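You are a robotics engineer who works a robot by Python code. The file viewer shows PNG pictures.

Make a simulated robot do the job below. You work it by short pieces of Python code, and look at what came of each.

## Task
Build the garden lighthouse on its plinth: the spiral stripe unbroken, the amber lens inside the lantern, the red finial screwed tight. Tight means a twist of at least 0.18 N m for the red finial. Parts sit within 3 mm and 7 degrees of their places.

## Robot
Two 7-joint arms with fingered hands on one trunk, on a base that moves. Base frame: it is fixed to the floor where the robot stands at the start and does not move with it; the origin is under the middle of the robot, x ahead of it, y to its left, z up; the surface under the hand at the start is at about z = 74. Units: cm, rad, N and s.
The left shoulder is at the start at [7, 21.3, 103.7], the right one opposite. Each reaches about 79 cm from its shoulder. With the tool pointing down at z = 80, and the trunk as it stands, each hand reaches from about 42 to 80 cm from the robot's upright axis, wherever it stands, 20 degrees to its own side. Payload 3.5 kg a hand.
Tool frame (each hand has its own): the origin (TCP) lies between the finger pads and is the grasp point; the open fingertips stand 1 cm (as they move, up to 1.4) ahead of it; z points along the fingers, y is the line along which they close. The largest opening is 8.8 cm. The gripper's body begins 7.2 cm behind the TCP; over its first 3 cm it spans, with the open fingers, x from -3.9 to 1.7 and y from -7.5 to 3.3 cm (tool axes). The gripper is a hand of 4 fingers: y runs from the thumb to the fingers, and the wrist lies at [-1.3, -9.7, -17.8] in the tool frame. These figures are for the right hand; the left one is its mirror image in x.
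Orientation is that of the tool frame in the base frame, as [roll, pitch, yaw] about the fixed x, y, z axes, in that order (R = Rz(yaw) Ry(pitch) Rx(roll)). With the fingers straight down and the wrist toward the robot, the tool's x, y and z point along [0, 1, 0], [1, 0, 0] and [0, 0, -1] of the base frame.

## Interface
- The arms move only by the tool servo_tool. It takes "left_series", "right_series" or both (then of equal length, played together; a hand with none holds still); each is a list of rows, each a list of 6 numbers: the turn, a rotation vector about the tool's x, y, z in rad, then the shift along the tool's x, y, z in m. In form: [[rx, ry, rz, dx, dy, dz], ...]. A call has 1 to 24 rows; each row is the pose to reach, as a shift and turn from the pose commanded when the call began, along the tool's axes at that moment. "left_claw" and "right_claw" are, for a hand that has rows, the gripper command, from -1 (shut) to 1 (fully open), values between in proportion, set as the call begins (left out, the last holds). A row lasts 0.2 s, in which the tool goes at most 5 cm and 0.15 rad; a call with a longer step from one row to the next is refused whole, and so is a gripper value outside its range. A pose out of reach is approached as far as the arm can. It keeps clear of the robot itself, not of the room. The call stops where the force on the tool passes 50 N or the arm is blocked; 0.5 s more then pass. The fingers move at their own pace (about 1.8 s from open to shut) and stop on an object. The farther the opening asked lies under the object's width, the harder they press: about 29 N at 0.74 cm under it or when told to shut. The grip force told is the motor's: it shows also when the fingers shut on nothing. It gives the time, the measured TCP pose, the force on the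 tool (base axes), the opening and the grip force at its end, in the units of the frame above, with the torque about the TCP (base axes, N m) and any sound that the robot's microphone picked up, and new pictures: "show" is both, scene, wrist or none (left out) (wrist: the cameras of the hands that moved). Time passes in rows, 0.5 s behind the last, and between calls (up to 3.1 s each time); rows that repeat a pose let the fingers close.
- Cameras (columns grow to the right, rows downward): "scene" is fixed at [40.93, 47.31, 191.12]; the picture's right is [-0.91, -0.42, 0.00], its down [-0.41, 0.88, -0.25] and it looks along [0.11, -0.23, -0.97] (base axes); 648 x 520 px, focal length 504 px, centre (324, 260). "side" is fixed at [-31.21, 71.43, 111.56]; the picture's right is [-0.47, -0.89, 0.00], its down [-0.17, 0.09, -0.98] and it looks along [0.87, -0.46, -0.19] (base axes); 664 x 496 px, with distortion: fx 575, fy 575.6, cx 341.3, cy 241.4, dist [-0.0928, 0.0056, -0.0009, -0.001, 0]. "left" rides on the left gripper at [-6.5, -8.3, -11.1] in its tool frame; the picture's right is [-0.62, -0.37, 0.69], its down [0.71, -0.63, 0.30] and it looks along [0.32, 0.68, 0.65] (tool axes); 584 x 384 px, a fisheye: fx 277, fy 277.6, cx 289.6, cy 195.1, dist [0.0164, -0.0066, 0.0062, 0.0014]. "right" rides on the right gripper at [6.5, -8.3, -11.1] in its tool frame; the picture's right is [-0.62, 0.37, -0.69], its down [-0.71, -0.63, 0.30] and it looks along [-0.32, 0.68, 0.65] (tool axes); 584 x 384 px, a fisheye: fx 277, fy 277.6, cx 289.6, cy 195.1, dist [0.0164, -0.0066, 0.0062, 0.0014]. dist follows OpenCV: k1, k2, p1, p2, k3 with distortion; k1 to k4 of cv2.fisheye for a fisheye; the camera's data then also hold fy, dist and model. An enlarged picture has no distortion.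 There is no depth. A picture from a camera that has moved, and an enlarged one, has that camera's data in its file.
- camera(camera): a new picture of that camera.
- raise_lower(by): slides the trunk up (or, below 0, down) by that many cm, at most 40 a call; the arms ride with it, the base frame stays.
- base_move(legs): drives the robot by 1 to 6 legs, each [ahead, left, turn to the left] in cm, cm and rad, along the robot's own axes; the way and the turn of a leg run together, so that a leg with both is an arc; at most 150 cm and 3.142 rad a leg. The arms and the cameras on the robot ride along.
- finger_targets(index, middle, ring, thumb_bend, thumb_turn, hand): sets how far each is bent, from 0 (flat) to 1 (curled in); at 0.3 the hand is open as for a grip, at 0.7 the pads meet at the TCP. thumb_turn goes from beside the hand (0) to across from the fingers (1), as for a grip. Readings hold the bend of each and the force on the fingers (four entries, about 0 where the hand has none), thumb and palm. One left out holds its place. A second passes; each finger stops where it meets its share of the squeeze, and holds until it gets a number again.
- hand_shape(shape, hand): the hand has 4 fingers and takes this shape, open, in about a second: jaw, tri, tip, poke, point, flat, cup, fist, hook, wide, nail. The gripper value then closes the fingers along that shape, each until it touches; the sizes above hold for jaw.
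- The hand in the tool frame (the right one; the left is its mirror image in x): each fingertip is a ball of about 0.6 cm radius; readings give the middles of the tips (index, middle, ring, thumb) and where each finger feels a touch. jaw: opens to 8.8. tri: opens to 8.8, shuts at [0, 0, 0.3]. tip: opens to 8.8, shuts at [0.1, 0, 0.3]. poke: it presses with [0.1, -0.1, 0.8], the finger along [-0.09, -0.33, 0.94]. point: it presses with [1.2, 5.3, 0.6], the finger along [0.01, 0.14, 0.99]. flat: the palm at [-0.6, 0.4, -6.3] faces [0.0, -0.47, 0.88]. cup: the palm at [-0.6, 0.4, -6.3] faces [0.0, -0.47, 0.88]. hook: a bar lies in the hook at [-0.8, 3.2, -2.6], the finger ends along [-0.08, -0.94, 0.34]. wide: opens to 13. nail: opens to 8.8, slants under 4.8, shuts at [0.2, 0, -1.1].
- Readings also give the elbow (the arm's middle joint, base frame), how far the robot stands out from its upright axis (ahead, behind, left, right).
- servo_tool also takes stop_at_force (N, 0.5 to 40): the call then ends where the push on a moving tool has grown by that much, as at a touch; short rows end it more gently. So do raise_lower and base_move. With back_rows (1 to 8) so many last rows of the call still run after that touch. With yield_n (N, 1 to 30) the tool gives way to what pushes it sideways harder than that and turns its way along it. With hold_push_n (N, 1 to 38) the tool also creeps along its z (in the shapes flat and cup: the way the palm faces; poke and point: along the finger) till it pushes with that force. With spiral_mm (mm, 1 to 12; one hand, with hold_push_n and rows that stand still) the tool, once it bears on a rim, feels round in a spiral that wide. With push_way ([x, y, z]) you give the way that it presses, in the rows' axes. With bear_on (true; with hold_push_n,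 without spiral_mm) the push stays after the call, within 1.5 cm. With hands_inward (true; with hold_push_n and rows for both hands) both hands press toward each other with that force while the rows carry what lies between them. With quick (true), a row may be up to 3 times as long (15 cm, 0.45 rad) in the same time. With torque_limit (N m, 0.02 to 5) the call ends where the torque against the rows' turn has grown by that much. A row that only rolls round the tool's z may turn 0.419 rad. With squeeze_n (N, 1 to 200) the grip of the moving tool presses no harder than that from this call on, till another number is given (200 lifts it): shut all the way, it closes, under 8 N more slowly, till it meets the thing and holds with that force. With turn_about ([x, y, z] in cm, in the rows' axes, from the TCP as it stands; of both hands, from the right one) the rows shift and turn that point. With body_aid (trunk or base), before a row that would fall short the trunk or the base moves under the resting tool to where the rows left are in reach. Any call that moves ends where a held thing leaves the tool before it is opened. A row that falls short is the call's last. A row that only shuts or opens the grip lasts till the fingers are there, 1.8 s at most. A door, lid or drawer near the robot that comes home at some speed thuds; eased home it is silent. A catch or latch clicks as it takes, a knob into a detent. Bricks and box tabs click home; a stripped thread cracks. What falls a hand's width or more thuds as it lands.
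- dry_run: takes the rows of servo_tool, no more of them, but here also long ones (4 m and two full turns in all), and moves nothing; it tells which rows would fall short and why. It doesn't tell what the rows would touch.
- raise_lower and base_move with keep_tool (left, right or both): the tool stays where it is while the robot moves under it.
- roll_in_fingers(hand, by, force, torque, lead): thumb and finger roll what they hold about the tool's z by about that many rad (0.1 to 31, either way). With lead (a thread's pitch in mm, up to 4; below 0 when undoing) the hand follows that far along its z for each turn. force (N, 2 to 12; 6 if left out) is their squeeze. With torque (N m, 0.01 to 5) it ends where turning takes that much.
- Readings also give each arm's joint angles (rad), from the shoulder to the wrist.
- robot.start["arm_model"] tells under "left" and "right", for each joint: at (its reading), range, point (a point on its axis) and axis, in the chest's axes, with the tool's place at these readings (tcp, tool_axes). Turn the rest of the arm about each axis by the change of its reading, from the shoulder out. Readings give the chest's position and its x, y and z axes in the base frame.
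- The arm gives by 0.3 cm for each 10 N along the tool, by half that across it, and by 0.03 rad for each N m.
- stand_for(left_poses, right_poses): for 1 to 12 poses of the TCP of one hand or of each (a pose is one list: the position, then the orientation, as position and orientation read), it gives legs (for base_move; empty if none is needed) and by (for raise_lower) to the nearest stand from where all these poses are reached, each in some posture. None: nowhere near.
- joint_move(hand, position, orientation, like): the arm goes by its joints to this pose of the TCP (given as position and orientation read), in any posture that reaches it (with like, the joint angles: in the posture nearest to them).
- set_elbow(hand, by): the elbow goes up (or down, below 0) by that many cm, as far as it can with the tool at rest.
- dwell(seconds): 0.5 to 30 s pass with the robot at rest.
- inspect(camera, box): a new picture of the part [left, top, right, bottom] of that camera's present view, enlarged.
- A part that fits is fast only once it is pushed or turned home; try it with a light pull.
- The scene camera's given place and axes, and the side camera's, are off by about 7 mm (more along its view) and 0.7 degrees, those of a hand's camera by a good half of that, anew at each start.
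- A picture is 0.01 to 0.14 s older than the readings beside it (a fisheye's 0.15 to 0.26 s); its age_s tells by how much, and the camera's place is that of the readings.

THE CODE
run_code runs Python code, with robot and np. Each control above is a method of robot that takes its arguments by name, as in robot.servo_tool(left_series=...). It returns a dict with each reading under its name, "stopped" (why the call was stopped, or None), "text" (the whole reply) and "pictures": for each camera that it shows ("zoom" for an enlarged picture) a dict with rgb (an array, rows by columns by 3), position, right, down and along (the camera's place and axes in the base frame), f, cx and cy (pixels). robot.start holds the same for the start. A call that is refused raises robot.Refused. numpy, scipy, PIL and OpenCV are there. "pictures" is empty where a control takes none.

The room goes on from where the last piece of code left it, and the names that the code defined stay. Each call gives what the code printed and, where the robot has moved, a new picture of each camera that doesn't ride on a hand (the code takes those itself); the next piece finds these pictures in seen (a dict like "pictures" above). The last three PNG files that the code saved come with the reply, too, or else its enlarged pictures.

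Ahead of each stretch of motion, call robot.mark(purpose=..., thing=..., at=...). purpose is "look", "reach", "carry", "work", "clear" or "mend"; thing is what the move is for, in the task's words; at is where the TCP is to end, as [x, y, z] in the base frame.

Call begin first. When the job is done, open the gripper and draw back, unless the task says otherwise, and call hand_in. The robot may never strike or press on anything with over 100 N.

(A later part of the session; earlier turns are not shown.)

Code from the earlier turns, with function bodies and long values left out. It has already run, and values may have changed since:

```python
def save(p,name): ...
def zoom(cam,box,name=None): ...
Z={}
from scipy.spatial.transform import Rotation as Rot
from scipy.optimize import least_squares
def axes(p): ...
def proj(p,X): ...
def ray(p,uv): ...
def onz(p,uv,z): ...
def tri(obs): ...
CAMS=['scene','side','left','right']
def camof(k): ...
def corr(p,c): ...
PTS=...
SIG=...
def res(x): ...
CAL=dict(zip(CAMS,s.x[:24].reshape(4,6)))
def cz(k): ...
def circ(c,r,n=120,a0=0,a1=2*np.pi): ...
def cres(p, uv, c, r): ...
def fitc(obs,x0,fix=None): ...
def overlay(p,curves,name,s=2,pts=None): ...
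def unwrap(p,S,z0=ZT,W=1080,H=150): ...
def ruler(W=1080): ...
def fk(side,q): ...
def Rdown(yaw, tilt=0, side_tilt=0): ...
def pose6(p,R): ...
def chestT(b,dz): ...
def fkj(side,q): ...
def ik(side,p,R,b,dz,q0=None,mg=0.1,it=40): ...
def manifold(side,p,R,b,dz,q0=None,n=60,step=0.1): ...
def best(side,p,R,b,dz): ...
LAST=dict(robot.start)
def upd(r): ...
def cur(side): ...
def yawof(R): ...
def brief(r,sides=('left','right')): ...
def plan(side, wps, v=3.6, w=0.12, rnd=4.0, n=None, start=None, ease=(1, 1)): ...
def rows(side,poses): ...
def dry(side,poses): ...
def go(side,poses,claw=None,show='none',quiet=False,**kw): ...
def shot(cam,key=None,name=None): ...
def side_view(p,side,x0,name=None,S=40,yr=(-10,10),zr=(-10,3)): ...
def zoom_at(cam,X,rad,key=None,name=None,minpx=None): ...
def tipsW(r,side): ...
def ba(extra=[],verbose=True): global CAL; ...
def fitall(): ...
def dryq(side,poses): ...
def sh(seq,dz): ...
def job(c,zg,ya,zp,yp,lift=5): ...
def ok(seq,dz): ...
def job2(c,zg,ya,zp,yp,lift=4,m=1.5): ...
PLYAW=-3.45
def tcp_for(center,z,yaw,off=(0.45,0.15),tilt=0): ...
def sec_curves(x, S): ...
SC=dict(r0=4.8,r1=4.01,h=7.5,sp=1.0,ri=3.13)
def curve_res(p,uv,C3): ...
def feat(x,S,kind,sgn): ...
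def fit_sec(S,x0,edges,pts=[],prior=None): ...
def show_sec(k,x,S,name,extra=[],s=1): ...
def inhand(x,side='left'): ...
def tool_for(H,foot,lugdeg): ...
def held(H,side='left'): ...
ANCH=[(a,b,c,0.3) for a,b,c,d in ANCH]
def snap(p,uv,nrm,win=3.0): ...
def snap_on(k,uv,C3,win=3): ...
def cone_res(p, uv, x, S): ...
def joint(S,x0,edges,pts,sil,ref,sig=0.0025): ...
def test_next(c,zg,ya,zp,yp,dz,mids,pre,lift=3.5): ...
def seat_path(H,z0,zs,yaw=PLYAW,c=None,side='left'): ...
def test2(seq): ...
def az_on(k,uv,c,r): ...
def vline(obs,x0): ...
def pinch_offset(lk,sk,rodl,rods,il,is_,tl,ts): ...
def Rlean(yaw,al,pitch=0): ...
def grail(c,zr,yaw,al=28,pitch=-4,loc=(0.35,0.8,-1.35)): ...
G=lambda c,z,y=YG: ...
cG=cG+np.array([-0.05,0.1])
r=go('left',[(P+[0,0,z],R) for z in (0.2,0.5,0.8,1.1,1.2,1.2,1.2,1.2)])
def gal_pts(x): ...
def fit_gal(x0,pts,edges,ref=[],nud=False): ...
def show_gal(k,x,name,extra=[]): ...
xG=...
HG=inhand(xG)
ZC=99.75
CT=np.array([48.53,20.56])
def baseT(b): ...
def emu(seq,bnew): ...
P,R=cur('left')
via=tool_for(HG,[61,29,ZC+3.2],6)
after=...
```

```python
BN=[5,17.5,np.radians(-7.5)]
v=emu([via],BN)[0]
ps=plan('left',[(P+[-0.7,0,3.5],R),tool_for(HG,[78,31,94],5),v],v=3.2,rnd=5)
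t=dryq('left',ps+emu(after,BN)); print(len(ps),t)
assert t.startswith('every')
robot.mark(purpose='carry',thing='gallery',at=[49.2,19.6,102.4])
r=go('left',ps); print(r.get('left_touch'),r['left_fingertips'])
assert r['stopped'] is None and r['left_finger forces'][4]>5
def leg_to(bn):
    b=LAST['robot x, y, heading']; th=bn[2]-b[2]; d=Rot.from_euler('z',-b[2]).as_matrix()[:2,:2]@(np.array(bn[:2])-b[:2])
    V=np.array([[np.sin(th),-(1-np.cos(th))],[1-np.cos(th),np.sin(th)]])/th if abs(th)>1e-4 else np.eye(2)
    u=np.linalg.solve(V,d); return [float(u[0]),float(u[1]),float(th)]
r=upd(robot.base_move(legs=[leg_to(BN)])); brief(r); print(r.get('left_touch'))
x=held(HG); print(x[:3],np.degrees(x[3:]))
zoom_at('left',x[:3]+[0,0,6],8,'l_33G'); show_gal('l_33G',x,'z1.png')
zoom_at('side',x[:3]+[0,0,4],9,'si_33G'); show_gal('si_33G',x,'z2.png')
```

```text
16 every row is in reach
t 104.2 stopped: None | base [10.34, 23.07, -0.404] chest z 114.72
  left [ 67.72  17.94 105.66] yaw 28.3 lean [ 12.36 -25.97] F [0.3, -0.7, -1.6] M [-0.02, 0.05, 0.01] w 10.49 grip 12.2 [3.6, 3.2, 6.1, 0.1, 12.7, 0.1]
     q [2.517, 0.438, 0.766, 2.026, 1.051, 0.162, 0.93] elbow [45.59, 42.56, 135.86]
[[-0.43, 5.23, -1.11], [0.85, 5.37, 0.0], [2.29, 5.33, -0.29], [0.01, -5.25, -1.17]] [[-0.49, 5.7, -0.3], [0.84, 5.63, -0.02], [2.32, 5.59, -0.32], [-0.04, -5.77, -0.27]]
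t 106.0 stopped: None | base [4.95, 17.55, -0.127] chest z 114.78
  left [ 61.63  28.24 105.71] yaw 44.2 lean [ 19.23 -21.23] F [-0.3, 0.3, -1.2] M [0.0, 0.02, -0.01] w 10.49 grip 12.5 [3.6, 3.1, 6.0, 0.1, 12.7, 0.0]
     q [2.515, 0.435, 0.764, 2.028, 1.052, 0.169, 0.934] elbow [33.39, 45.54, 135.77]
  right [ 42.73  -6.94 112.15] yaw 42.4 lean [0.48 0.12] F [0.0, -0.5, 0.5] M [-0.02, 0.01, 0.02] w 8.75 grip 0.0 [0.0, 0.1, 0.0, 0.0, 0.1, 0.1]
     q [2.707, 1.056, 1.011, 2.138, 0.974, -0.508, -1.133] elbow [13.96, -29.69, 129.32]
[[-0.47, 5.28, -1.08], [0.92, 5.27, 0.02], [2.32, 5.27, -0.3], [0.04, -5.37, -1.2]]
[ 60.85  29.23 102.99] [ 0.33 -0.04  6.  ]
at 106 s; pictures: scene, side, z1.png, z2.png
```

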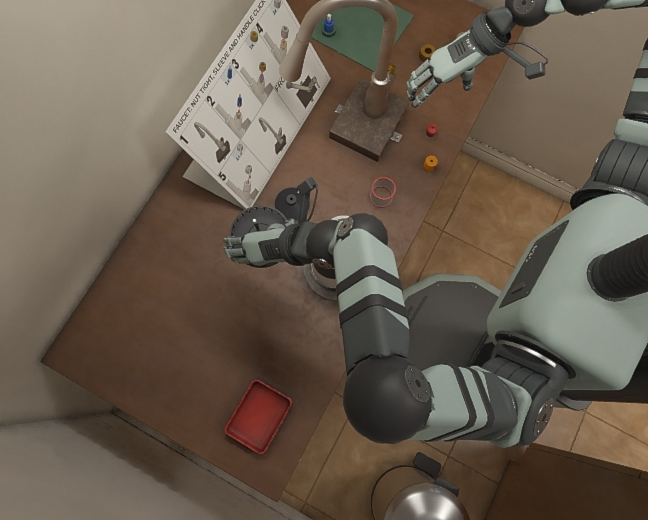

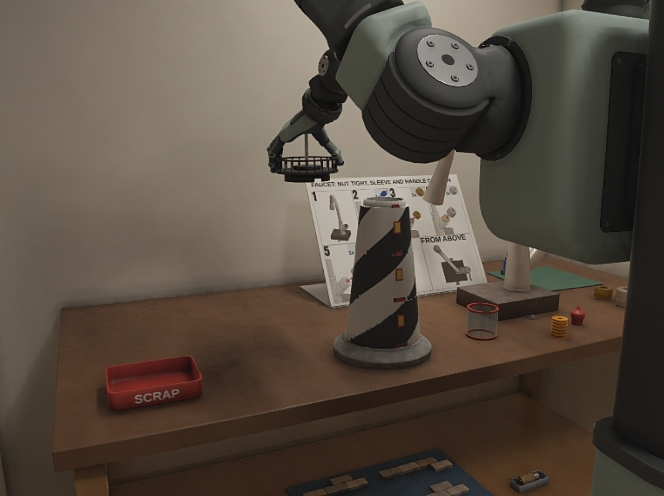

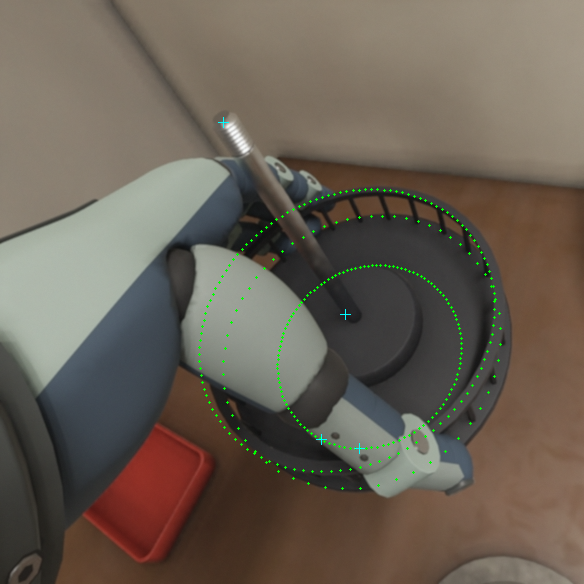

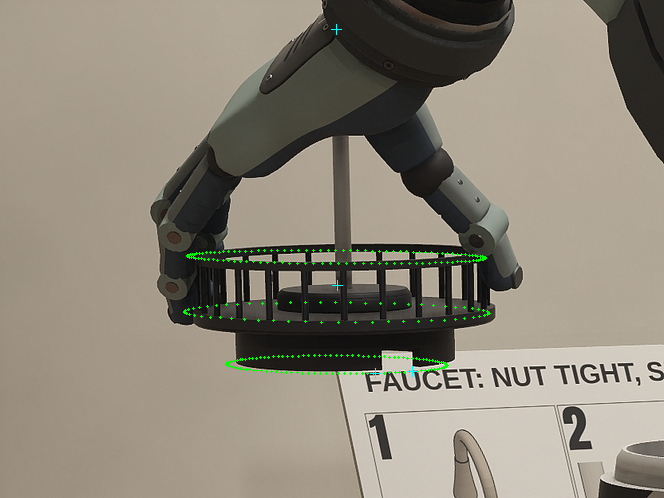

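```python
x[:2]+=np.array([-0.1,-0.2]); HG=inhand(x)
T=tool_for(HG,[*CT,ZC+1.9],PLYAW)
ps=plan('left',[tool_for(HG,[*(CT+[2,1.4]),ZC+2.8],PLYAW+1),T],v=2.8,rnd=3)
t=dryq('left',ps+[tool_for(HG,[*CT,ZC-.4],PLYAW),tool_for(HG,[*CT,ZC+12],PLYAW)]); print(t); assert t.startswith('every')
r=go('left',ps); print(r.get('left_touch'))
x=held(HG); print(x[:3],np.degrees(x[3:]))
zoom_at('side',[*CT,102],7,'si_34','z1.png'); zoom_at('right',[*CT,103],8,'r_34','z2.png'); zoom_at('left',[*CT,106],8,'l_34','z3.png');
```

```text
every row is in reach
t 108.0 stopped: None | base [4.94, 17.55, -0.127] chest z 114.78
  left [ 49.14  19.63 104.29] yaw 34.8 lean [ 15.39 -24.47] F [-0.1, 0.3, -2.3] M [0.0, 0.02, 0.02] w 10.49 grip 11.4 [3.5, 3.1, 6.0, 0.0, 12.5, 0.0]
     q [2.621, 0.206, 0.988, 2.409, 1.1, 0.147, 1.4] elbow [30.88, 39.31, 139.23]
[[-0.39, 5.31, -1.12], [0.93, 5.24, -0.04], [2.33, 5.32, -0.25], [0.03, -5.26, -1.19]]
[ 48.39  20.53 101.56] [-0.12  0.02 -3.42]
at 108 s; pictures: scene, side, z1.png, z2.png, z3.png
```

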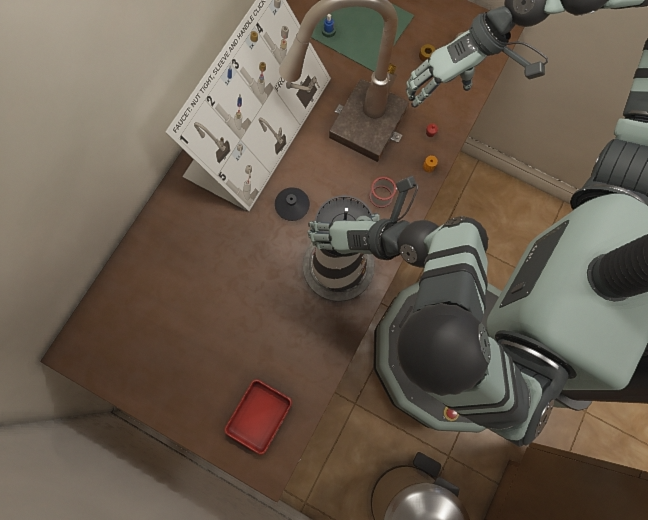

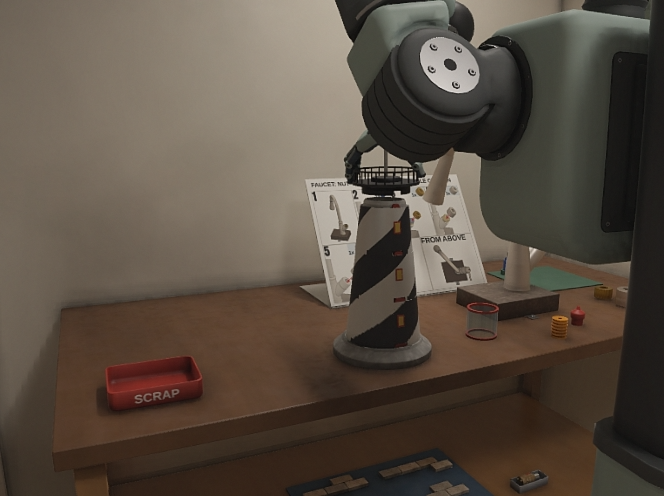

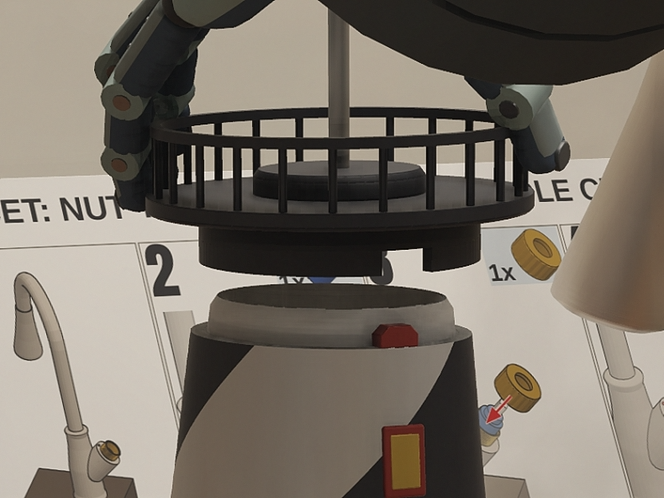

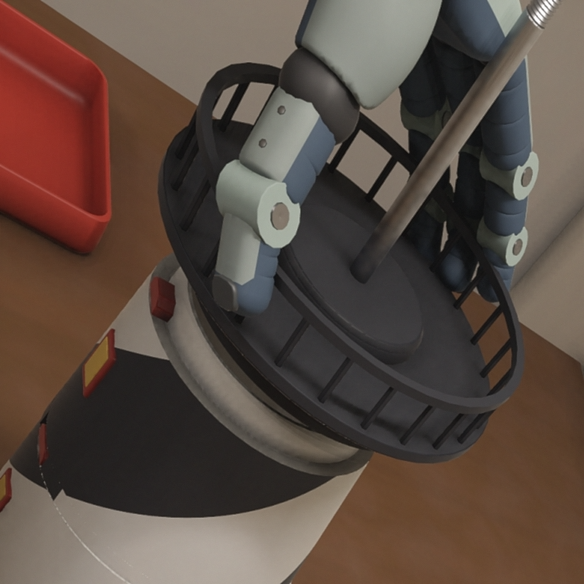

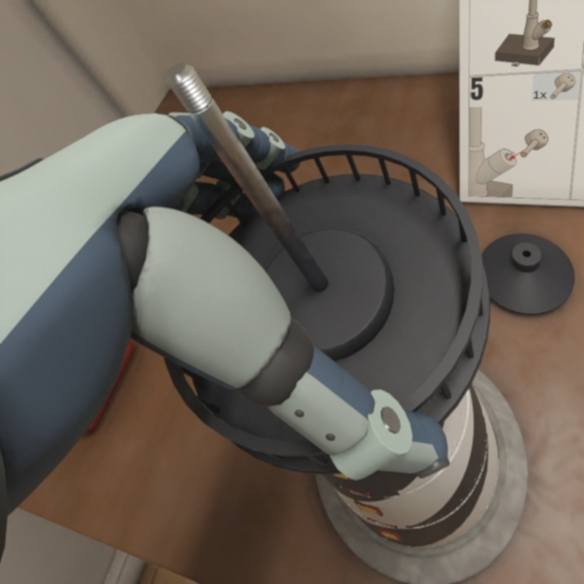

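```python
xC0=np.array([*CT,ZC-7.5,0,0,np.radians(PLYAW)]); _,CC=sec_curves(xC0,SC)
g=gal_pts(x)
E=[('si_34','skirt',[(330,277),(250,273),(440,270),(202,266),(478,262)]),('si_34','rail',[(340,107),(250,110),(440,110),(151,125)]),('si_34','deck',[(340,213),(230,210),(450,209),(535,198)]),
   ('r_34','rail',[(250,63),(199,100),(524,365),(480,413),(505,290)]),('r_34','skirt',[(270,400),(220,348),(330,438)]),('l_34','rail',[(350,145),(440,180),(483,290),(465,355)])]
E2=[(k,n,snap_on(k,uv,g[n],2)) for k,n,uv in E]
ref=[(k,CC['sh'],snap_on(k,uv,CC['sh'],3)) for k,uv in [('si_34',[(191,329),(330,348),(472,334),(240,344),(440,345)]),('r_34',[(150,292),(165,352),(230,432),(330,476),(362,468),(280,463)])]]+[('si_34',CC['in'],[(330,284),(330,309),(217,297),(448,299)])]
xG=fit_gal(x,[('l_34','tip',(180,71)),('l_34','foot',(317,283)),('r_34','foot',(361,272)),('si_34','foot',(340,165)),('si_34','nL',(383,276)),('si_34','nR',(431,271))],E2,ref)
show_gal('si_34',xG,'z1.png',[CC['sh'][::3]]); show_gal('r_34',xG,'z2.png',[CC['sh'][::3]])
```

```text
foot [ 48.8   20.15 101.74] tilt [-1.61 -0.29] notch -4.5 rms 2.14 nudge [ 1.12  0.74 -0.02  0.18  0.02  0.01]
[ 0.3 -4.7  0.6 -1.   0.3 -2.4 -0.2 -4.4 -0.2 -0.1  0.4  0.8  0.2  0.1  0.6 -0.2  0.5  0.2 -0.4 -0.6 -0.4  0.1  0.   0.5 -3.6  0.2  0.8  0.2 -4.4  3.2  1.3
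 -0.3  1.3 -1.4  0.2  1.9 -1.1 -0.1  0.1 -0.3 -0.2  0.5 -0.7  0.2  0.8 -0.6  3.4  1.5  0.6 -0.6 -5.1 -5.4  7.8  5.2 -0.1  1.2  0.1  0.1]
at 108 s; pictures: z1.png, z2.png
```

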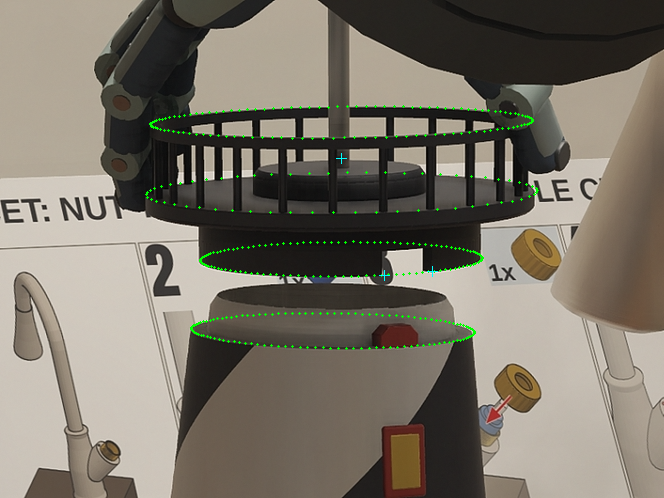

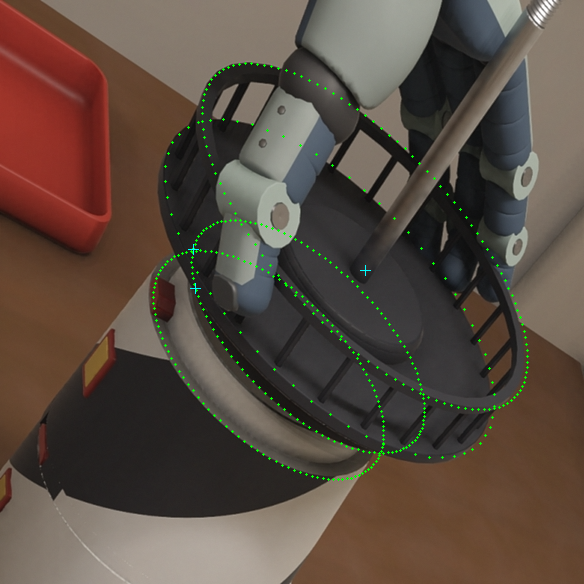

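```python
def fit_gal2(x0,pts,edges,ref,sil,sig=0.008):
    ks=sorted({e[0] for e in pts+edges+ref})
    def f(y):
        g=gal_pts(y[:6]); cam={k:corr(cz(k),np.r_[0,0,0,y[6+2*i:8+2*i],0]) for i,k in enumerate(ks)}
        r=[0.4*(proj(cam[k],g[n])[0]-uv) for k,n,uv in pts]+[curve_res(cam[k],uv,g[n]) for k,n,uv in edges]+[curve_res(cam[k],uv,C3) for k,C3,uv in ref]+[cone_res(cam[k],uv,xC0,SC) for k,uv in sil]
        r.append(y[6:]/sig); return np.concatenate(r)
    s=least_squares(f,np.r_[x0,np.zeros(2*len(ks))],loss='soft_l1',x_scale=[1,1,1,.1,.1,.1]+[.01]*(2*len(ks))); x=s.x[:6]
    print('foot',x[:3],'tilt',np.degrees(x[3:5]),'notch',round(np.degrees(x[5]),1),'rms',round(float(np.sqrt(np.mean(s.fun**2))),2),'nudge',np.degrees(s.x[6:])); print(np.round(s.fun,1)); return x
sil=[('si_34',snap(Z['si_34'],np.array([(186,380.),(178,450),(475,370),(480,450)]),np.tile([1.,0],(4,1)),3)[0]),('r_34',snap(Z['r_34'],np.array([(125,310.),(75,378),(350,490),(315,547)]),np.tile([.83,.56],(4,1)),5)[0])]
print(sil)
g=gal_pts(xG)
E=[('si_34','skirt',[(330,277),(250,273),(440,270),(199.5,261),(480.5,258)]),('si_34','rail',[(340,107),(250,110),(440,110),(151,125)]),('si_34','deck',[(340,213),(230,210),(450,209),(535,192)]),
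   ('r_34','rail',[(250,63),(199,100),(524,365),(480,413),(505,290),(215,72),(515,398)]),('r_34','skirt',[(270,400),(220,348),(330,438)])]
E2=[(k,n,snap_on(k,uv,g[n],2.5)) for k,n,uv in E]
ref=[(k,CC['sh'],snap_on(k,uv,CC['sh'],3)) for k,uv in [('si_34',[(191,329),(330,348),(472,334),(240,344),(440,345)]),('r_34',[(150,292),(165,352),(230,432),(330,476),(280,463)])]]+[('si_34',CC['in'],[(330,284),(330,309)])]
xG2=fit_gal2(xG,[('r_34','foot',(361,272)),('si_34','foot',(340,163)),('si_34','nL',(383,276)),('si_34','nR',(431,271))],E2,ref,sil)
```

```text
[('si_34', array([[183.89, 380.  ],
       [176.1 , 450.  ],
       [474.82, 370.  ],
       [481.36, 450.  ]])), ('r_34', array([[122.62, 308.4 ],
       [ 71.17, 375.42],
       [349.95, 489.97],
       [313.52, 546.  ]]))]
foot [ 48.83  20.1  101.73] tilt [-1.42 -0.1 ] notch -4.6 rms 0.96 nudge [-0.07  0.21  0.02  0.02]
[ 0.4 -0.9 -0.  -1.5 -0.1 -0.1  0.2  0.5 -0.  -0.   0.7 -0.5  0.6  0.8 -1.5 -2.4  0.5 -0.3 -0.4  0.3 -0.9 -0.3 -0.7  0.5 -2.5  3.5  0.6 -0.2  1.8  0.2  2.2
  0.4  0.3 -0.6  0.   0.6  0.4  0.3  0.3 -1.9  0.6  0.4 -0.4 -0.  -0.4 -0.8 -0.6 -0.  -0.4 -1.  -0.8 -0.2  0.5  0.   0.1]
at 108 s; pictures: none, as the robot has not moved
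```

```python
HG=inhand((xG+xG2)/2)
ps=plan('left',[tool_for(HG,[*CT,101.3],PLYAW)],n=3)+[tool_for(HG,[*CT,z],PLYAW) for z in (101.0,100.7,100.4,100.1,99.85,99.6,99.3)]
r=go('left',ps,stop_at_force=5); print(r.get('left_touch'))
x=held(HG); print(x[:3],np.degrees(x[3:]))
zoom_at('side',[*CT,102],7,'si_35','z1.png'); zoom_at('right',[*CT,102],8,'r_35','z2.png');
```

```text
t 110.7 stopped: stopped in row 10 (left hand): the force on the tool changed by as much as was asked; the commanded pose now lies on the row's line, as far along as the tool got | base [4.94, 17.55, -0.127] chest z 114.77
  left [ 48.98  20.13 102.31] yaw 35.8 lean [ 15.71 -22.66] F [0.6, 0.3, 0.9] M [0.06, -0.05, -0.01] w 10.38 grip 12.0 [3.5, 2.7, 6.0, 0.0, 11.7, 0.0]
     q [2.573, 0.15, 0.979, 2.419, 1.131, 0.178, 1.459] elbow [31.6, 37.54, 138.86]
[[-0.39, 5.31, -1.12], [0.92, 5.24, -0.01], [2.36, 5.27, -0.29], [0.02, -5.29, -1.21]]
[48.64 20.7  99.77] [ 0.25 -0.1  -3.54]
at 111 s; pictures: scene, side, z1.png, z2.png
```

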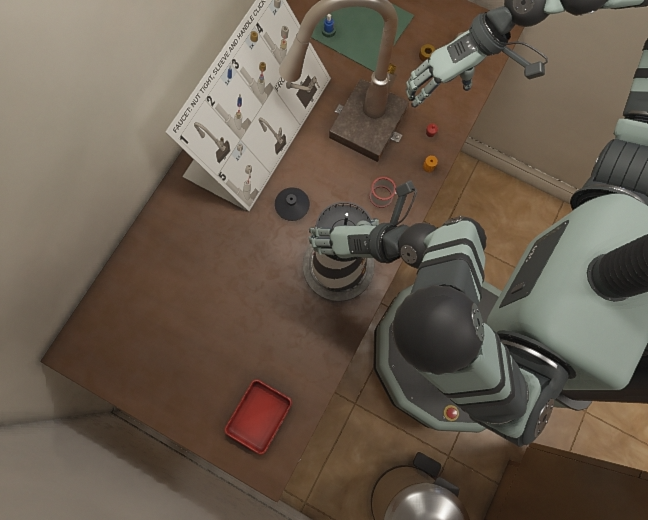

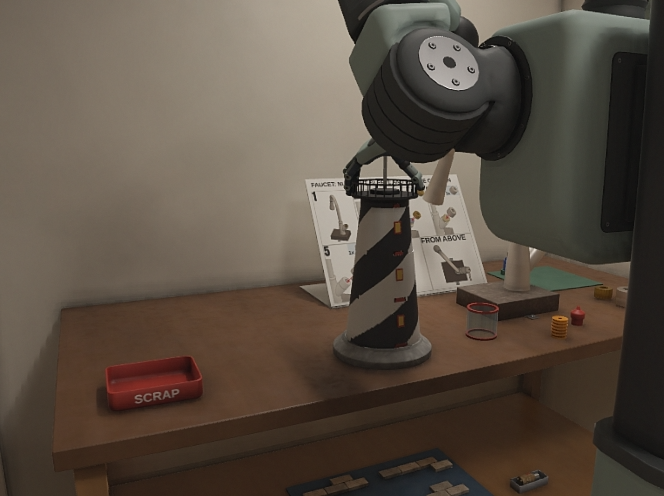

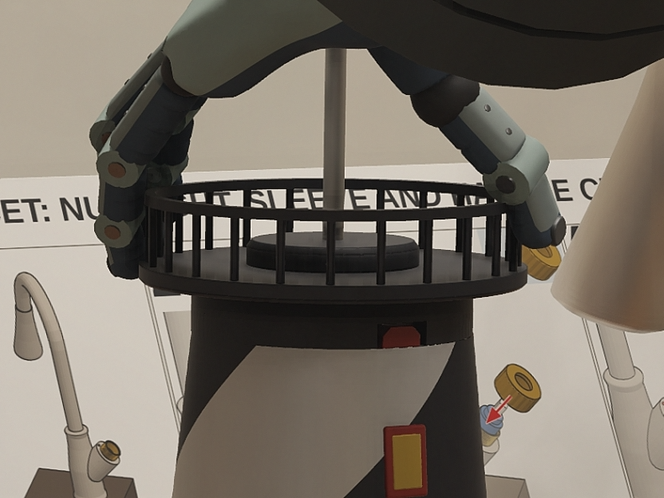

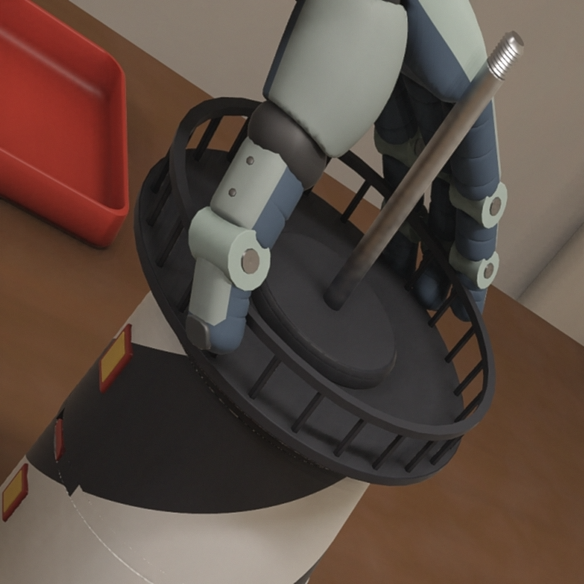

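```python
P,R=cur('left')
w1=(P+R@np.array([0,0,-2.5])+[0,0,2.0],R); w2=(P+R@np.array([0,0,-9.5])+[-1,1.5,2.0],Rlean(28,26,-2))
for park,yw in (([46,44,112],-62),([50,45,112],-65),([52,46,110],-70)):
    ps=plan('left',[w1,w2,(np.array([48,37,113.]),Rdown(-15)),(np.array(park,float),Rdown(yw))],rnd=2.5,w=0.13,v=3.2)
    t=dryq('left',ps); print(park,len(ps),t)
    if t.startswith('every'): break
rodtip=np.array([*CT,111.65])
tips=np.array([[-0.5,7.05,-1.2],[0.9,7.1,-1.1],[2.3,7.1,-1.4],[0,-7.1,-1.3],[-0.5,6.3,-3.6],[-0.5,3.5,-6.2],[0,-4.5,-3.5],[-1,-2,-5.5],[-1,0,-7.5],[-6.5,-8.3,-11.1]])
for p_,R_ in ps[:12]:
    Q=tips@R_.T+p_; rr=np.linalg.norm(Q[:,:2]-CT,axis=1); dz=np.maximum(Q[:,2]-111.65,0)
    print(p_,round(yawof(R_)),'rod',np.hypot(rr,dz).min().round(1),'rail',np.hypot(rr-5.25,Q[:,2]-103.5).min().round(1))
```

```text
[46, 44, 112] 19 every row is in reach
[ 48.83  20.35 103.26] 36 rod 2.3 rail 2.0
[ 48.37  21.02 105.65] 36 rod 2.9 rail 3.4
[ 47.45  22.36 108.28] 34 rod 4.6 rail 5.9
[ 46.3   24.03 110.69] 30 rod 7.5 rail 8.4
[ 45.62  25.71 112.38] 26 rod 9.2 rail 10.4
[ 45.83  27.4  112.7 ] 21 rod 10.4 rail 11.5
[ 46.21  29.1  112.75] 14 rod 11.4 rail 12.2
[ 46.6   30.79 112.81] 8 rod 12.4 rail 12.8
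[ 46.98  32.48 112.86] 2 rod 13.3 rail 13.3
[ 47.36  34.17 112.91] -5 rod 14.2 rail 13.9
[ 47.74  35.86 112.96] -11 rod 15.1 rail 14.4
[ 47.85  37.32 112.93] -17 rod 15.5 rail 14.7
at 111 s; pictures: scene, side
```

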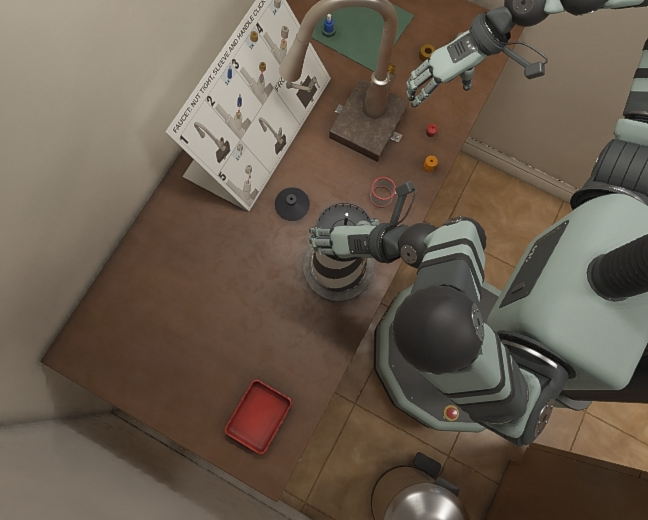

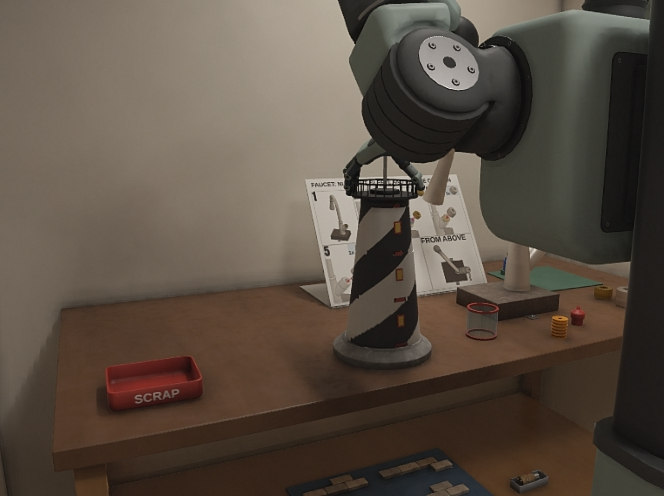

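```python
robot.mark(purpose='clear',thing='gallery',at=[46,44,112])
r=upd(robot.servo_tool(left_series=[[0]*6]*2,left_claw=1)); brief(r,('left',)); print(r['left_fingertips'])
assert r['left_gripper_width']>12.4
ps=plan('left',[w1,w2,(np.array([48,37,113.]),Rdown(-15)),(np.array(park,float),Rdown(yw))],rnd=2.5,w=0.13,v=3.2)
r=go('left',ps)
xG0=np.array([*CT,ZC,0,0,np.radians(PLYAW)])
zoom_at('left',[*CT,107],9,'l_36'); show_gal('l_36',xG0,'z1.png')
zoom_at('right',[*CT,107],8,'r_36'); show_gal('r_36',xG0,'z2.png')
zoom_at('scene',[*CT,107],7,'sc_36'); show_gal('sc_36',xG0,'z3.png')
```

```text
t 112.3 stopped: None | base [4.94, 17.55, -0.127] chest z 114.78
  left [ 49.09  20.   102.19] yaw 35.8 lean [ 15.64 -22.71] F [0.3, 0.7, -0.3] M [-0.01, -0.02, 0.03] w 12.92 grip 0.0 [0.0, 0.0, 0.1, 0.1, 0.0, 0.0]
     q [2.569, 0.15, 0.977, 2.416, 1.131, 0.18, 1.457] elbow [32.28, 37.37, 138.97]
[[-0.58, 7.03, -1.23], [0.9, 7.11, -1.09], [2.28, 7.11, -1.44], [-0.14, -7.09, -1.3]]
t 116.7 stopped: None | base [4.94, 17.55, -0.127] chest z 114.77
  left [ 46.17  44.34 112.08] yaw -62.0 lean [ 0.08 -0.64] F [1.1, 0.5, 0.4] M [-0.01, 0.01, 0.0] w 12.92 grip 0.1 [0.1, 0.0, 0.0, 0.0, 0.0, 0.0]
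     q [2.864, 1.36, 0.963, 1.955, 1.424, -0.682, -1.737] elbow [21.87, 65.22, 122.87]
at 117 s; pictures: scene, side, z1.png, z2.png, z3.png
```

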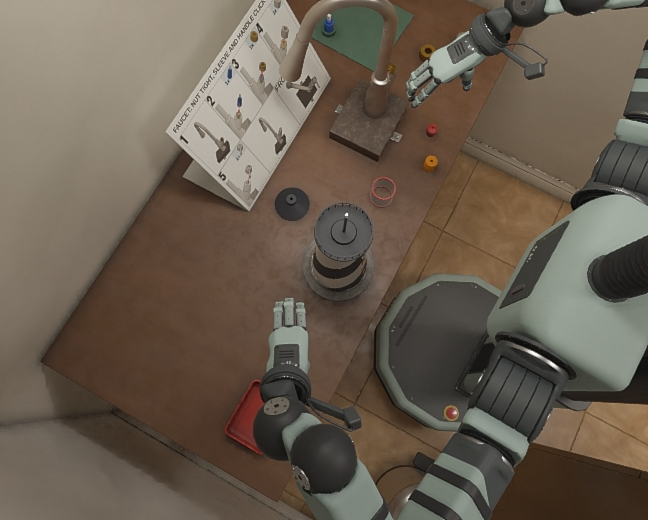

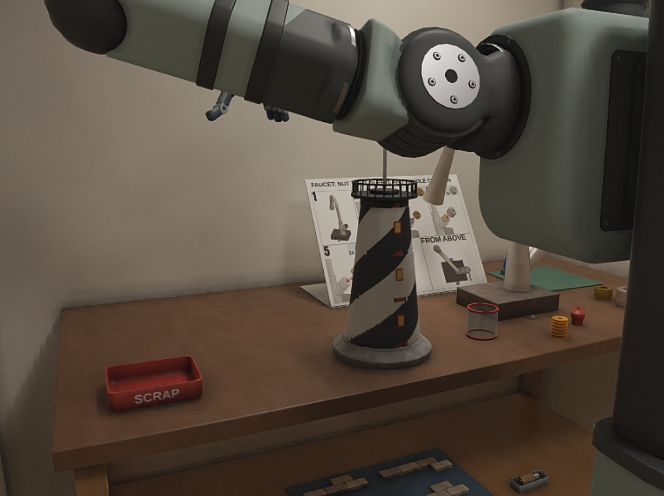

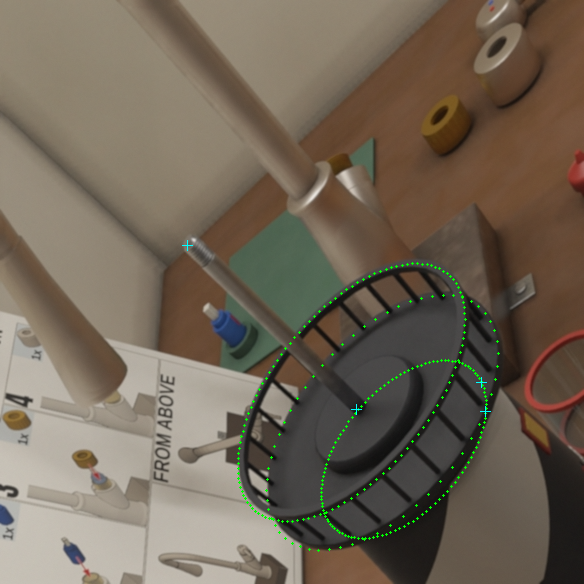

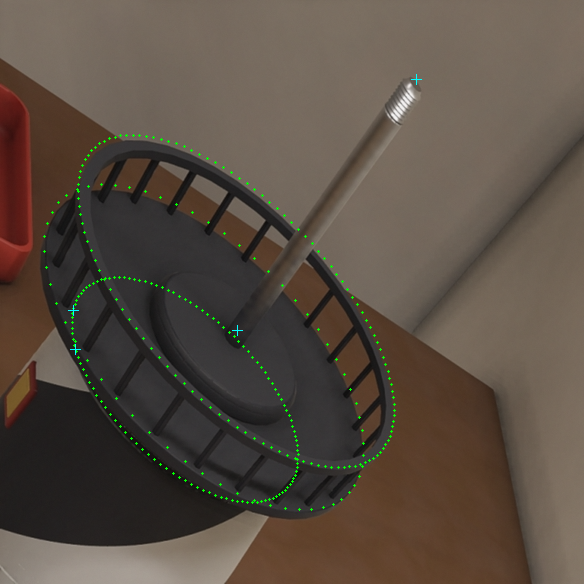

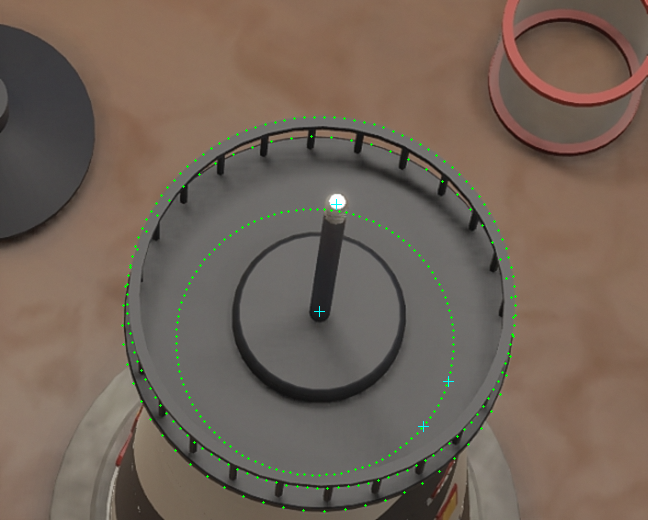

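```python
zoom_at('side',[42,-10,77],13,'si_37S','z1.png'); zoom_at('right',[40.3,-17,77],7,'r_37S','z2.png'); zoom_at('scene',[42.5,-11,77],14,'sc_37S','z3.png');
```

```text
at 117 s; pictures: z1.png, z2.png, z3.png
```

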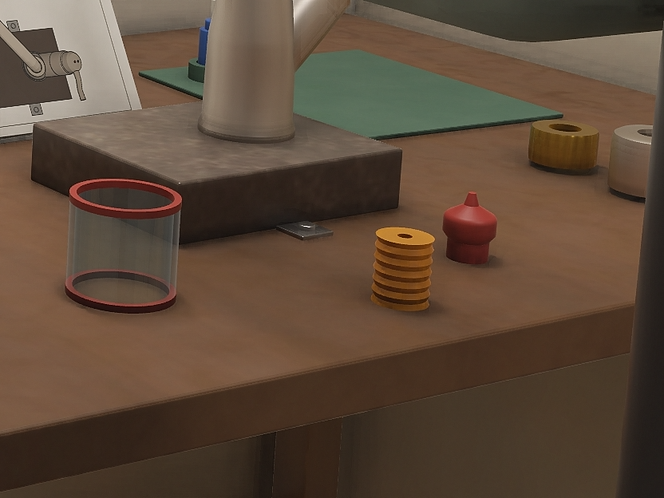

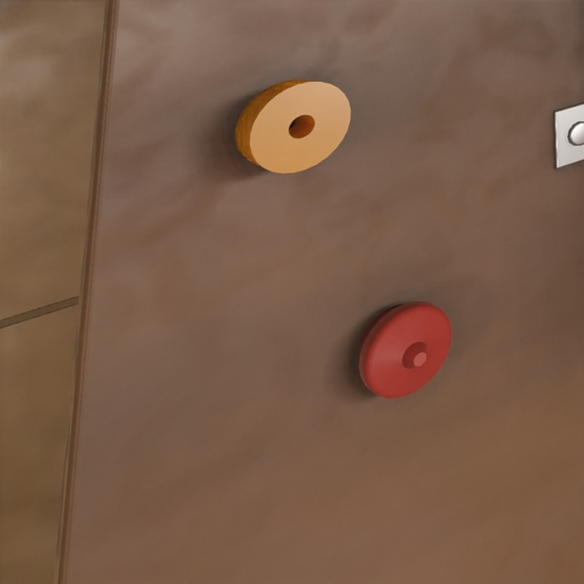

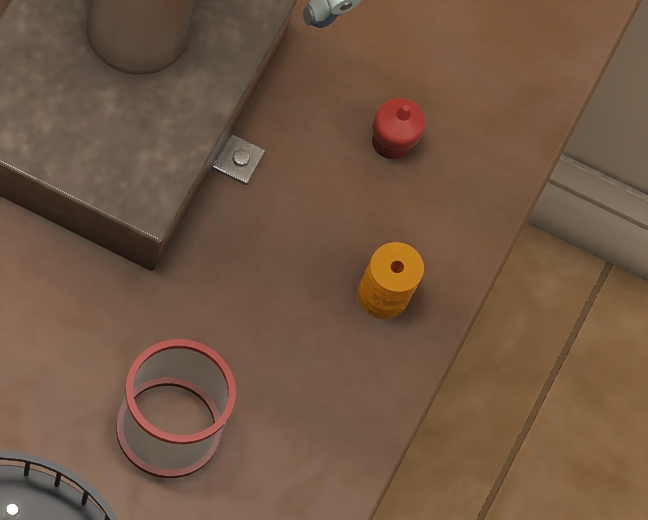

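```python
zoom_at('side',[40.3,-17,76],5,'si_37L','z1.png'); zoom_at('side',[46.6,0,77],5,'si_37N','z2.png'); zoom_at('right',[65.3,11.3,76],6,'r_37R','z3.png');
```

```text
at 117 s; pictures: z1.png, z2.png, z3.png
```

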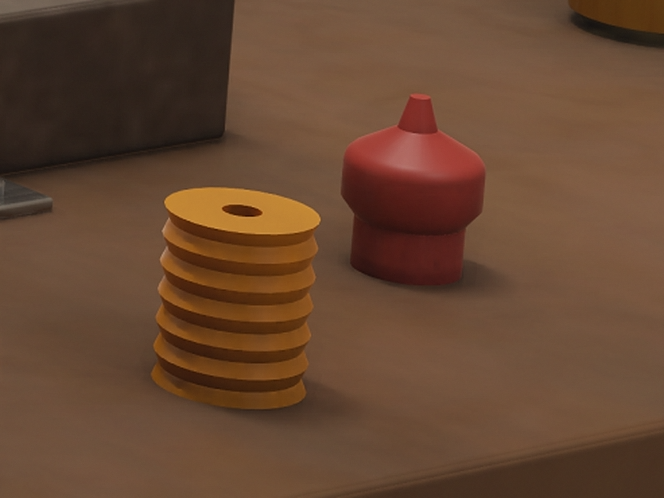

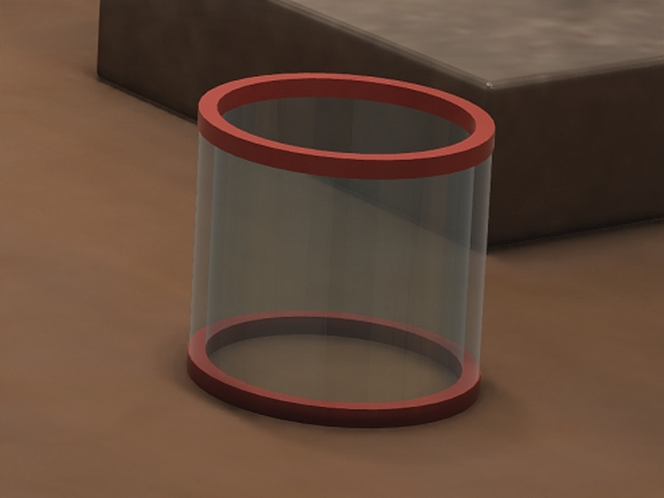

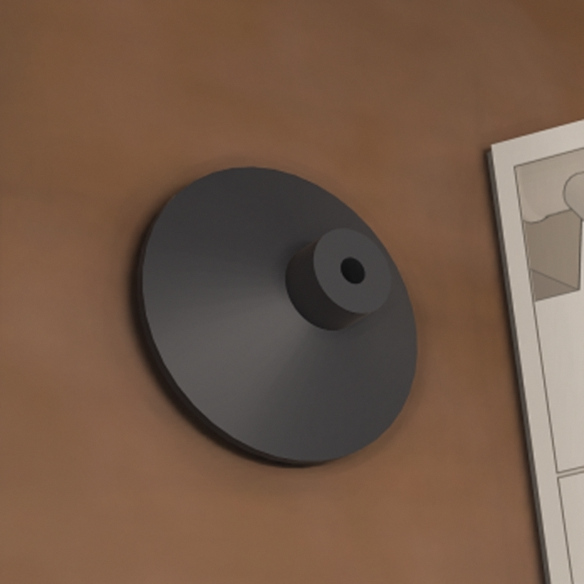

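```python
PTS['lens']+=[('r_37S',(301.5,126)),('si_37L',(243,210.5)),('sc_37S',(397,267))]
PTS['fin']+=[('r_37S',(419,359.5)),('si_37L',(420,97)),('sc_37S',(405,109))]
PTS['roof']+=[('r_37R',(352.5,270.5)),('l_34',(526,254))]
PTS['poster']+=[('r_37R',(492,145)),('l_34',(461,198))]
PTS['rodT']=[('l_36',(192,240)),('r_36',(413,83)),('sc_36',(337,202))]
PTS['rodF']=[('l_36',(357,406)),('r_36',(235,338)),('sc_36',(319,313)),('si_35',(333,238))]
PTS['winC']=[('si_34',(406,462)),('r_34',(96,363)),('l_36',(538,431)),('r_36',(19,395)),('l_34',(369,510))]
PTS['winB']=[('si_16',(409,478)),('r_16',(148,398)),('r_17',(187,373)),('si_17',(399,413))]
PTS['winA']=[('si_13',(416,412)),('r_13',(167,378)),('r_16',(93,513)),('r_12',(165,410))]
import inspect as _i
def ba(extra=[],verbose=True,ns=(.09,.002)):
    global CAL
    from scipy.sparse import lil_matrix
    names=list(PTS); X0=np.array([tri([(cz(k),uv) for k,uv in PTS[n]])[0] for n in names])
    poses=sorted({tuple(np.round(Z[k]['position'],2)) for n in names for k,_ in PTS[n] if camof(k) in('left','right')})
    pid={k:poses.index(tuple(np.round(Z[k]['position'],2))) for k in Z if Z[k] is not None and tuple(np.round(Z[k]['position'],2)) in poses}
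    npz=len(poses)
    def res(x,rep=False):
        C=dict(zip(CAMS,x[:24].reshape(4,6))); N=x[24:24+6*npz].reshape(-1,6); X=x[24+6*npz:].reshape(-1,3); r=[]; cache={}
        def cam(k):
            if k not in cache: cache[k]=corr(Z[k],C[camof(k)]+(N[pid[k]] if k in pid else 0))
            return cache[k]
        for n,P in zip(names,X):
            e=[proj(cam(k),P)[0]-uv for k,uv in PTS[n]]; r+=list(np.ravel(e)/1.5)
            if rep: print(n,P,np.round(np.linalg.norm(e,axis=1),1))
        for k,uv,P,sg in extra:
            p=cam(k); d=ray(p,uv)[0]; v=P-p['position']; e=v-d*(v@d); r+=list(e/sg)
        for c in CAMS: r+=list(C[c]/SIG[c])
        r+=list((N/np.array([ns[0]]*3+[ns[1]]*3)).ravel())
        return np.array(r)
    s=least_squares(res,np.r_[np.concatenate([CAL[c] for c in CAMS]),np.zeros(6*npz),X0.ravel()],loss='soft_l1',x_scale='jac',max_nfev=25)
    CAL=dict(zip(CAMS,s.x[:24].reshape(4,6)))
    for c in CAMS: print(c,CAL[c][:3],np.degrees(CAL[c][3:]))
    if verbose: res(s.x,True)
    return dict(zip(names,s.x[24+6*npz:].reshape(-1,3)))
W=ba(ANCH)
print('lantern top',fitc([('sc_S',[(113,400),(181,335),(250,398),(182,464)]),('si_37N',[(199,105),(340,73),(495,125),(380,160)]),('r_L',[(179,305),(355,153),(440,220),(265,376)])],[46.5,0,79.5,2.8]))
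print('lantern in',fitc([('sc_S',[(123,400),(181,345),(240,398),(182,454)]),('si_37N',[(217,107),(340,80),(477,124),(380,153)])],[46.5,0,79.5,2.5]))
print('lantern bot',fitc([('sc_S',[(101,440),(168,506),(120,485),(215,485)]),('si_37N',[(360,428),(188,368),(480,392),(260,415)])],[46.5,0,74.3,2.8]))
print('lens top',fitc([('sc_S',[(419,243),(452,212),(486,243),(452,274)]),('si_37L',[(164,203),(230,187),(321,219),(260,236)])],[38.7,-12.4,78,1.4]))
print('lens bot',fitc([('sc_S',[(403,275),(433,307)]),('si_37L',[(151,377),(250,408),(305,392),(200,402)])],[38.7,-12.4,74.3,1.4]))
print('lens bore',fitc([('sc_S',[(443.5,243),(452,235),(461,243),(452,251)]),('si_37L',[(222,208),(240,204),(263,213),(245,217)])],[38.7,-12.4,78,.4]))
print('roof rim',fitc([('sc_R',[(102,245),(147,201),(193,245),(147,287)]),('si_P',[(212,160),(419,160),(316,188)]),('r_37R',[(143,270),(250,167),(417,345),(320,461)])],[65.3,11.3,75.2,4.3]))
print('roof knob',fitc([('si_P',[(289,82),(346,82),(317,75),(317,90)]),('r_37R',[(314,262),(345,229),(391,280),(360,313)])],[65.3,11.3,78.5,1.1]))
def prof(k,c,uvs):
    p=cz(k); n=np.r_[c-p['position'][:2],0]; n/=np.linalg.norm(n); out=[]
    for d in ray(p,uvs):
        t=(np.r_[c,0]-p['position'])@n/(d@n); X=p['position']+t*d; out.append([np.linalg.norm(X[:2]-c),X[2]])
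    return np.array(out)
print(prof('si_37L',W['fin'][:2],[(350,262),(463,268),(353,215),(466,228),(341,190),(484,200),(344,158),(486,170),(397,126),(438,131),(409,97),(431,98)]).T)
print(prof('si_P',W['roof'][:2],[(289,82),(288,115),(212,160),(213,168)]).T)
print(prof('l_36',W['rodT'][:2],[(200,268),(215,254)]).T)
```

```text
scene [0.32 0.24 0.01] [-0.42  0.36 -0.11]
side [ 0.41 -0.07  0.5 ] [ 0.23  0.31 -0.08]
left [-0.33 -0.12 -0.67] [0.01 0.34 0.1 ]
right [ 0.22  0.41 -0.67] [ 0.16 -0.24 -0.13]
rod [89.69 38.42 86.04] [1.5 0.5 1.1 0.3 2.6 0.7]
Al1 [72.   34.4  82.29] [2.1 3.3 1.6 0.5 0.5 2.2]
Al2 [76.33 44.07 82.39] [0.3 0.3 0.6]
Aw [71.78 33.76 78.67] [0.4 1.3 0.1 1.2 1.7 0.1]
Cl [82.45 54.65 82.18] [0.3 0.5 0.3]
Cw [81.71 54.61 78.72] [0.  0.8 0.4]
Bl [60.39 59.73 82.25] [0.9 1.2 1. ]
Bw [59.74 60.06 78.67] [0.2 1.4 0.7]
roof [65.28 11.19 78.39] [0.7 0.6 0.8 1.3 0.4 0.5 1.1 3.9]
poster [74.01 17.35 74.69] [2.2 1.3 1.7 1.2 0.7 0.7 0.9 1.3 0.3 3.1]
Pl1 [42.51 20.77 77.75] [2.  1.3 1.4 2.4 2.6 2.8]
Pl2 [54.6  20.07 77.59] [0.9 0.6 2.8]
fin [ 41.91 -21.42  77.93] [0.9 0.4 0.2 0.3 0.3 0.2 1.3]
lens [ 38.77 -12.52  77.76] [0.3 0.4 1.1 0.4 0.6 0.9 0.2]
fb [50.96 -8.48 77.73] [0.5 0.6]
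rodfoot [89.73 38.42 77.  ] [1.  0.7 1.3 0.5 0.6 0.7]
A2l1 [67.56 28.79 82.34] [0.4 2.2 9. ]
A2l2 [71.82 38.49 82.43] [0.7 0.2 0.3]
A2w [67.26 28.26 78.55] [1.5 1.5]
A6w [42.79 21.29 84.19] [3.  2.5 0.6]
A6l [43.76 21.27 87.69] [0.3 0.8 1. ]
rodT [ 48.47  20.42 111.5 ] [0.6 0.6 1.2]
rodF [ 48.53  20.45 102.31] [3.5 0.6 1.5 1.3]
winC [44.07 20.68 96.51] [ 3.3  0.3  1.2  1.1 40. ]
winB [43.32 20.73 89.09] [1.2 0.5 0.2 1.3]
winA [42.44 20.8  81.6 ] [0.9 0.4 0.6 0.2]
lantern top (array([46.41, -0.15, 79.66,  2.87]), 0.75)
lantern in (array([46.37, -0.11, 79.68,  2.49]), 1.25)
lantern bot (array([46.47, -0.23, 74.12,  2.86]), 0.64)
lens top (array([ 38.77, -12.54,  77.74,   1.46]), 0.66)
lens bot (array([ 38.81, -12.54,  74.15,   1.44]), 0.59)
lens bore (array([ 38.77, -12.53,  77.75,   0.38]), 0.26)
roof rim (array([65.35, 11.09, 74.93,  4.3 ]), 2.19)
roof knob (array([65.3 , 11.05, 78.32,  1.19]), 1.1)
[[ 1.1   1.11  1.11  1.1   1.39  1.4   1.38  1.39  0.4   0.4   0.22  0.21]
 [74.13 74.31 75.18 75.2  75.7  75.85 76.41 76.51 77.24 77.24 77.9  77.94]]
[[ 1.16  1.19  4.33  4.29]
 [78.39 76.97 74.95 74.6 ]]
[[  0.33   0.3 ]
 [110.78 110.65]]
at 117 s; pictures: none, as the robot has not moved
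```

```python
ZT=74.15; CT=np.array([48.50,20.44]); ZROD=111.5; ZDECK=101.55; ZBOSS=102.35
cL=W['lens'][:2].copy(); cF=W['fin'][:2].copy(); cN=np.array([46.42,-0.16]); cR=np.array([65.3,11.12])
def testR(seq):
    t=dryq('right',seq); return 'OK' if t.startswith('every') else t[28:160]
def at(c,z,yaw,off=(0,0)): return tcp_for(np.array(c,float),z,yaw,off)
for ya,yp in ((45,45),(45,65),(60,60),(60,80)):
    seq=[at(cL,84,ya),at(cL,77.2,ya),at(cL,83,ya),at([43,3],108,(ya+yp)/2),at([46,13],117,yp),at(CT,116,yp),at(CT,105.3,yp),at(CT,116,yp),at([46,5],112,yp),at(cN,86,yp),at(cN,78.8,yp)]
    print(ya,yp,testR(seq))
```

```text
45 45 OK
45 65 OK
60 60 OK
60 80 OK
at 117 s; pictures: scene, side
```

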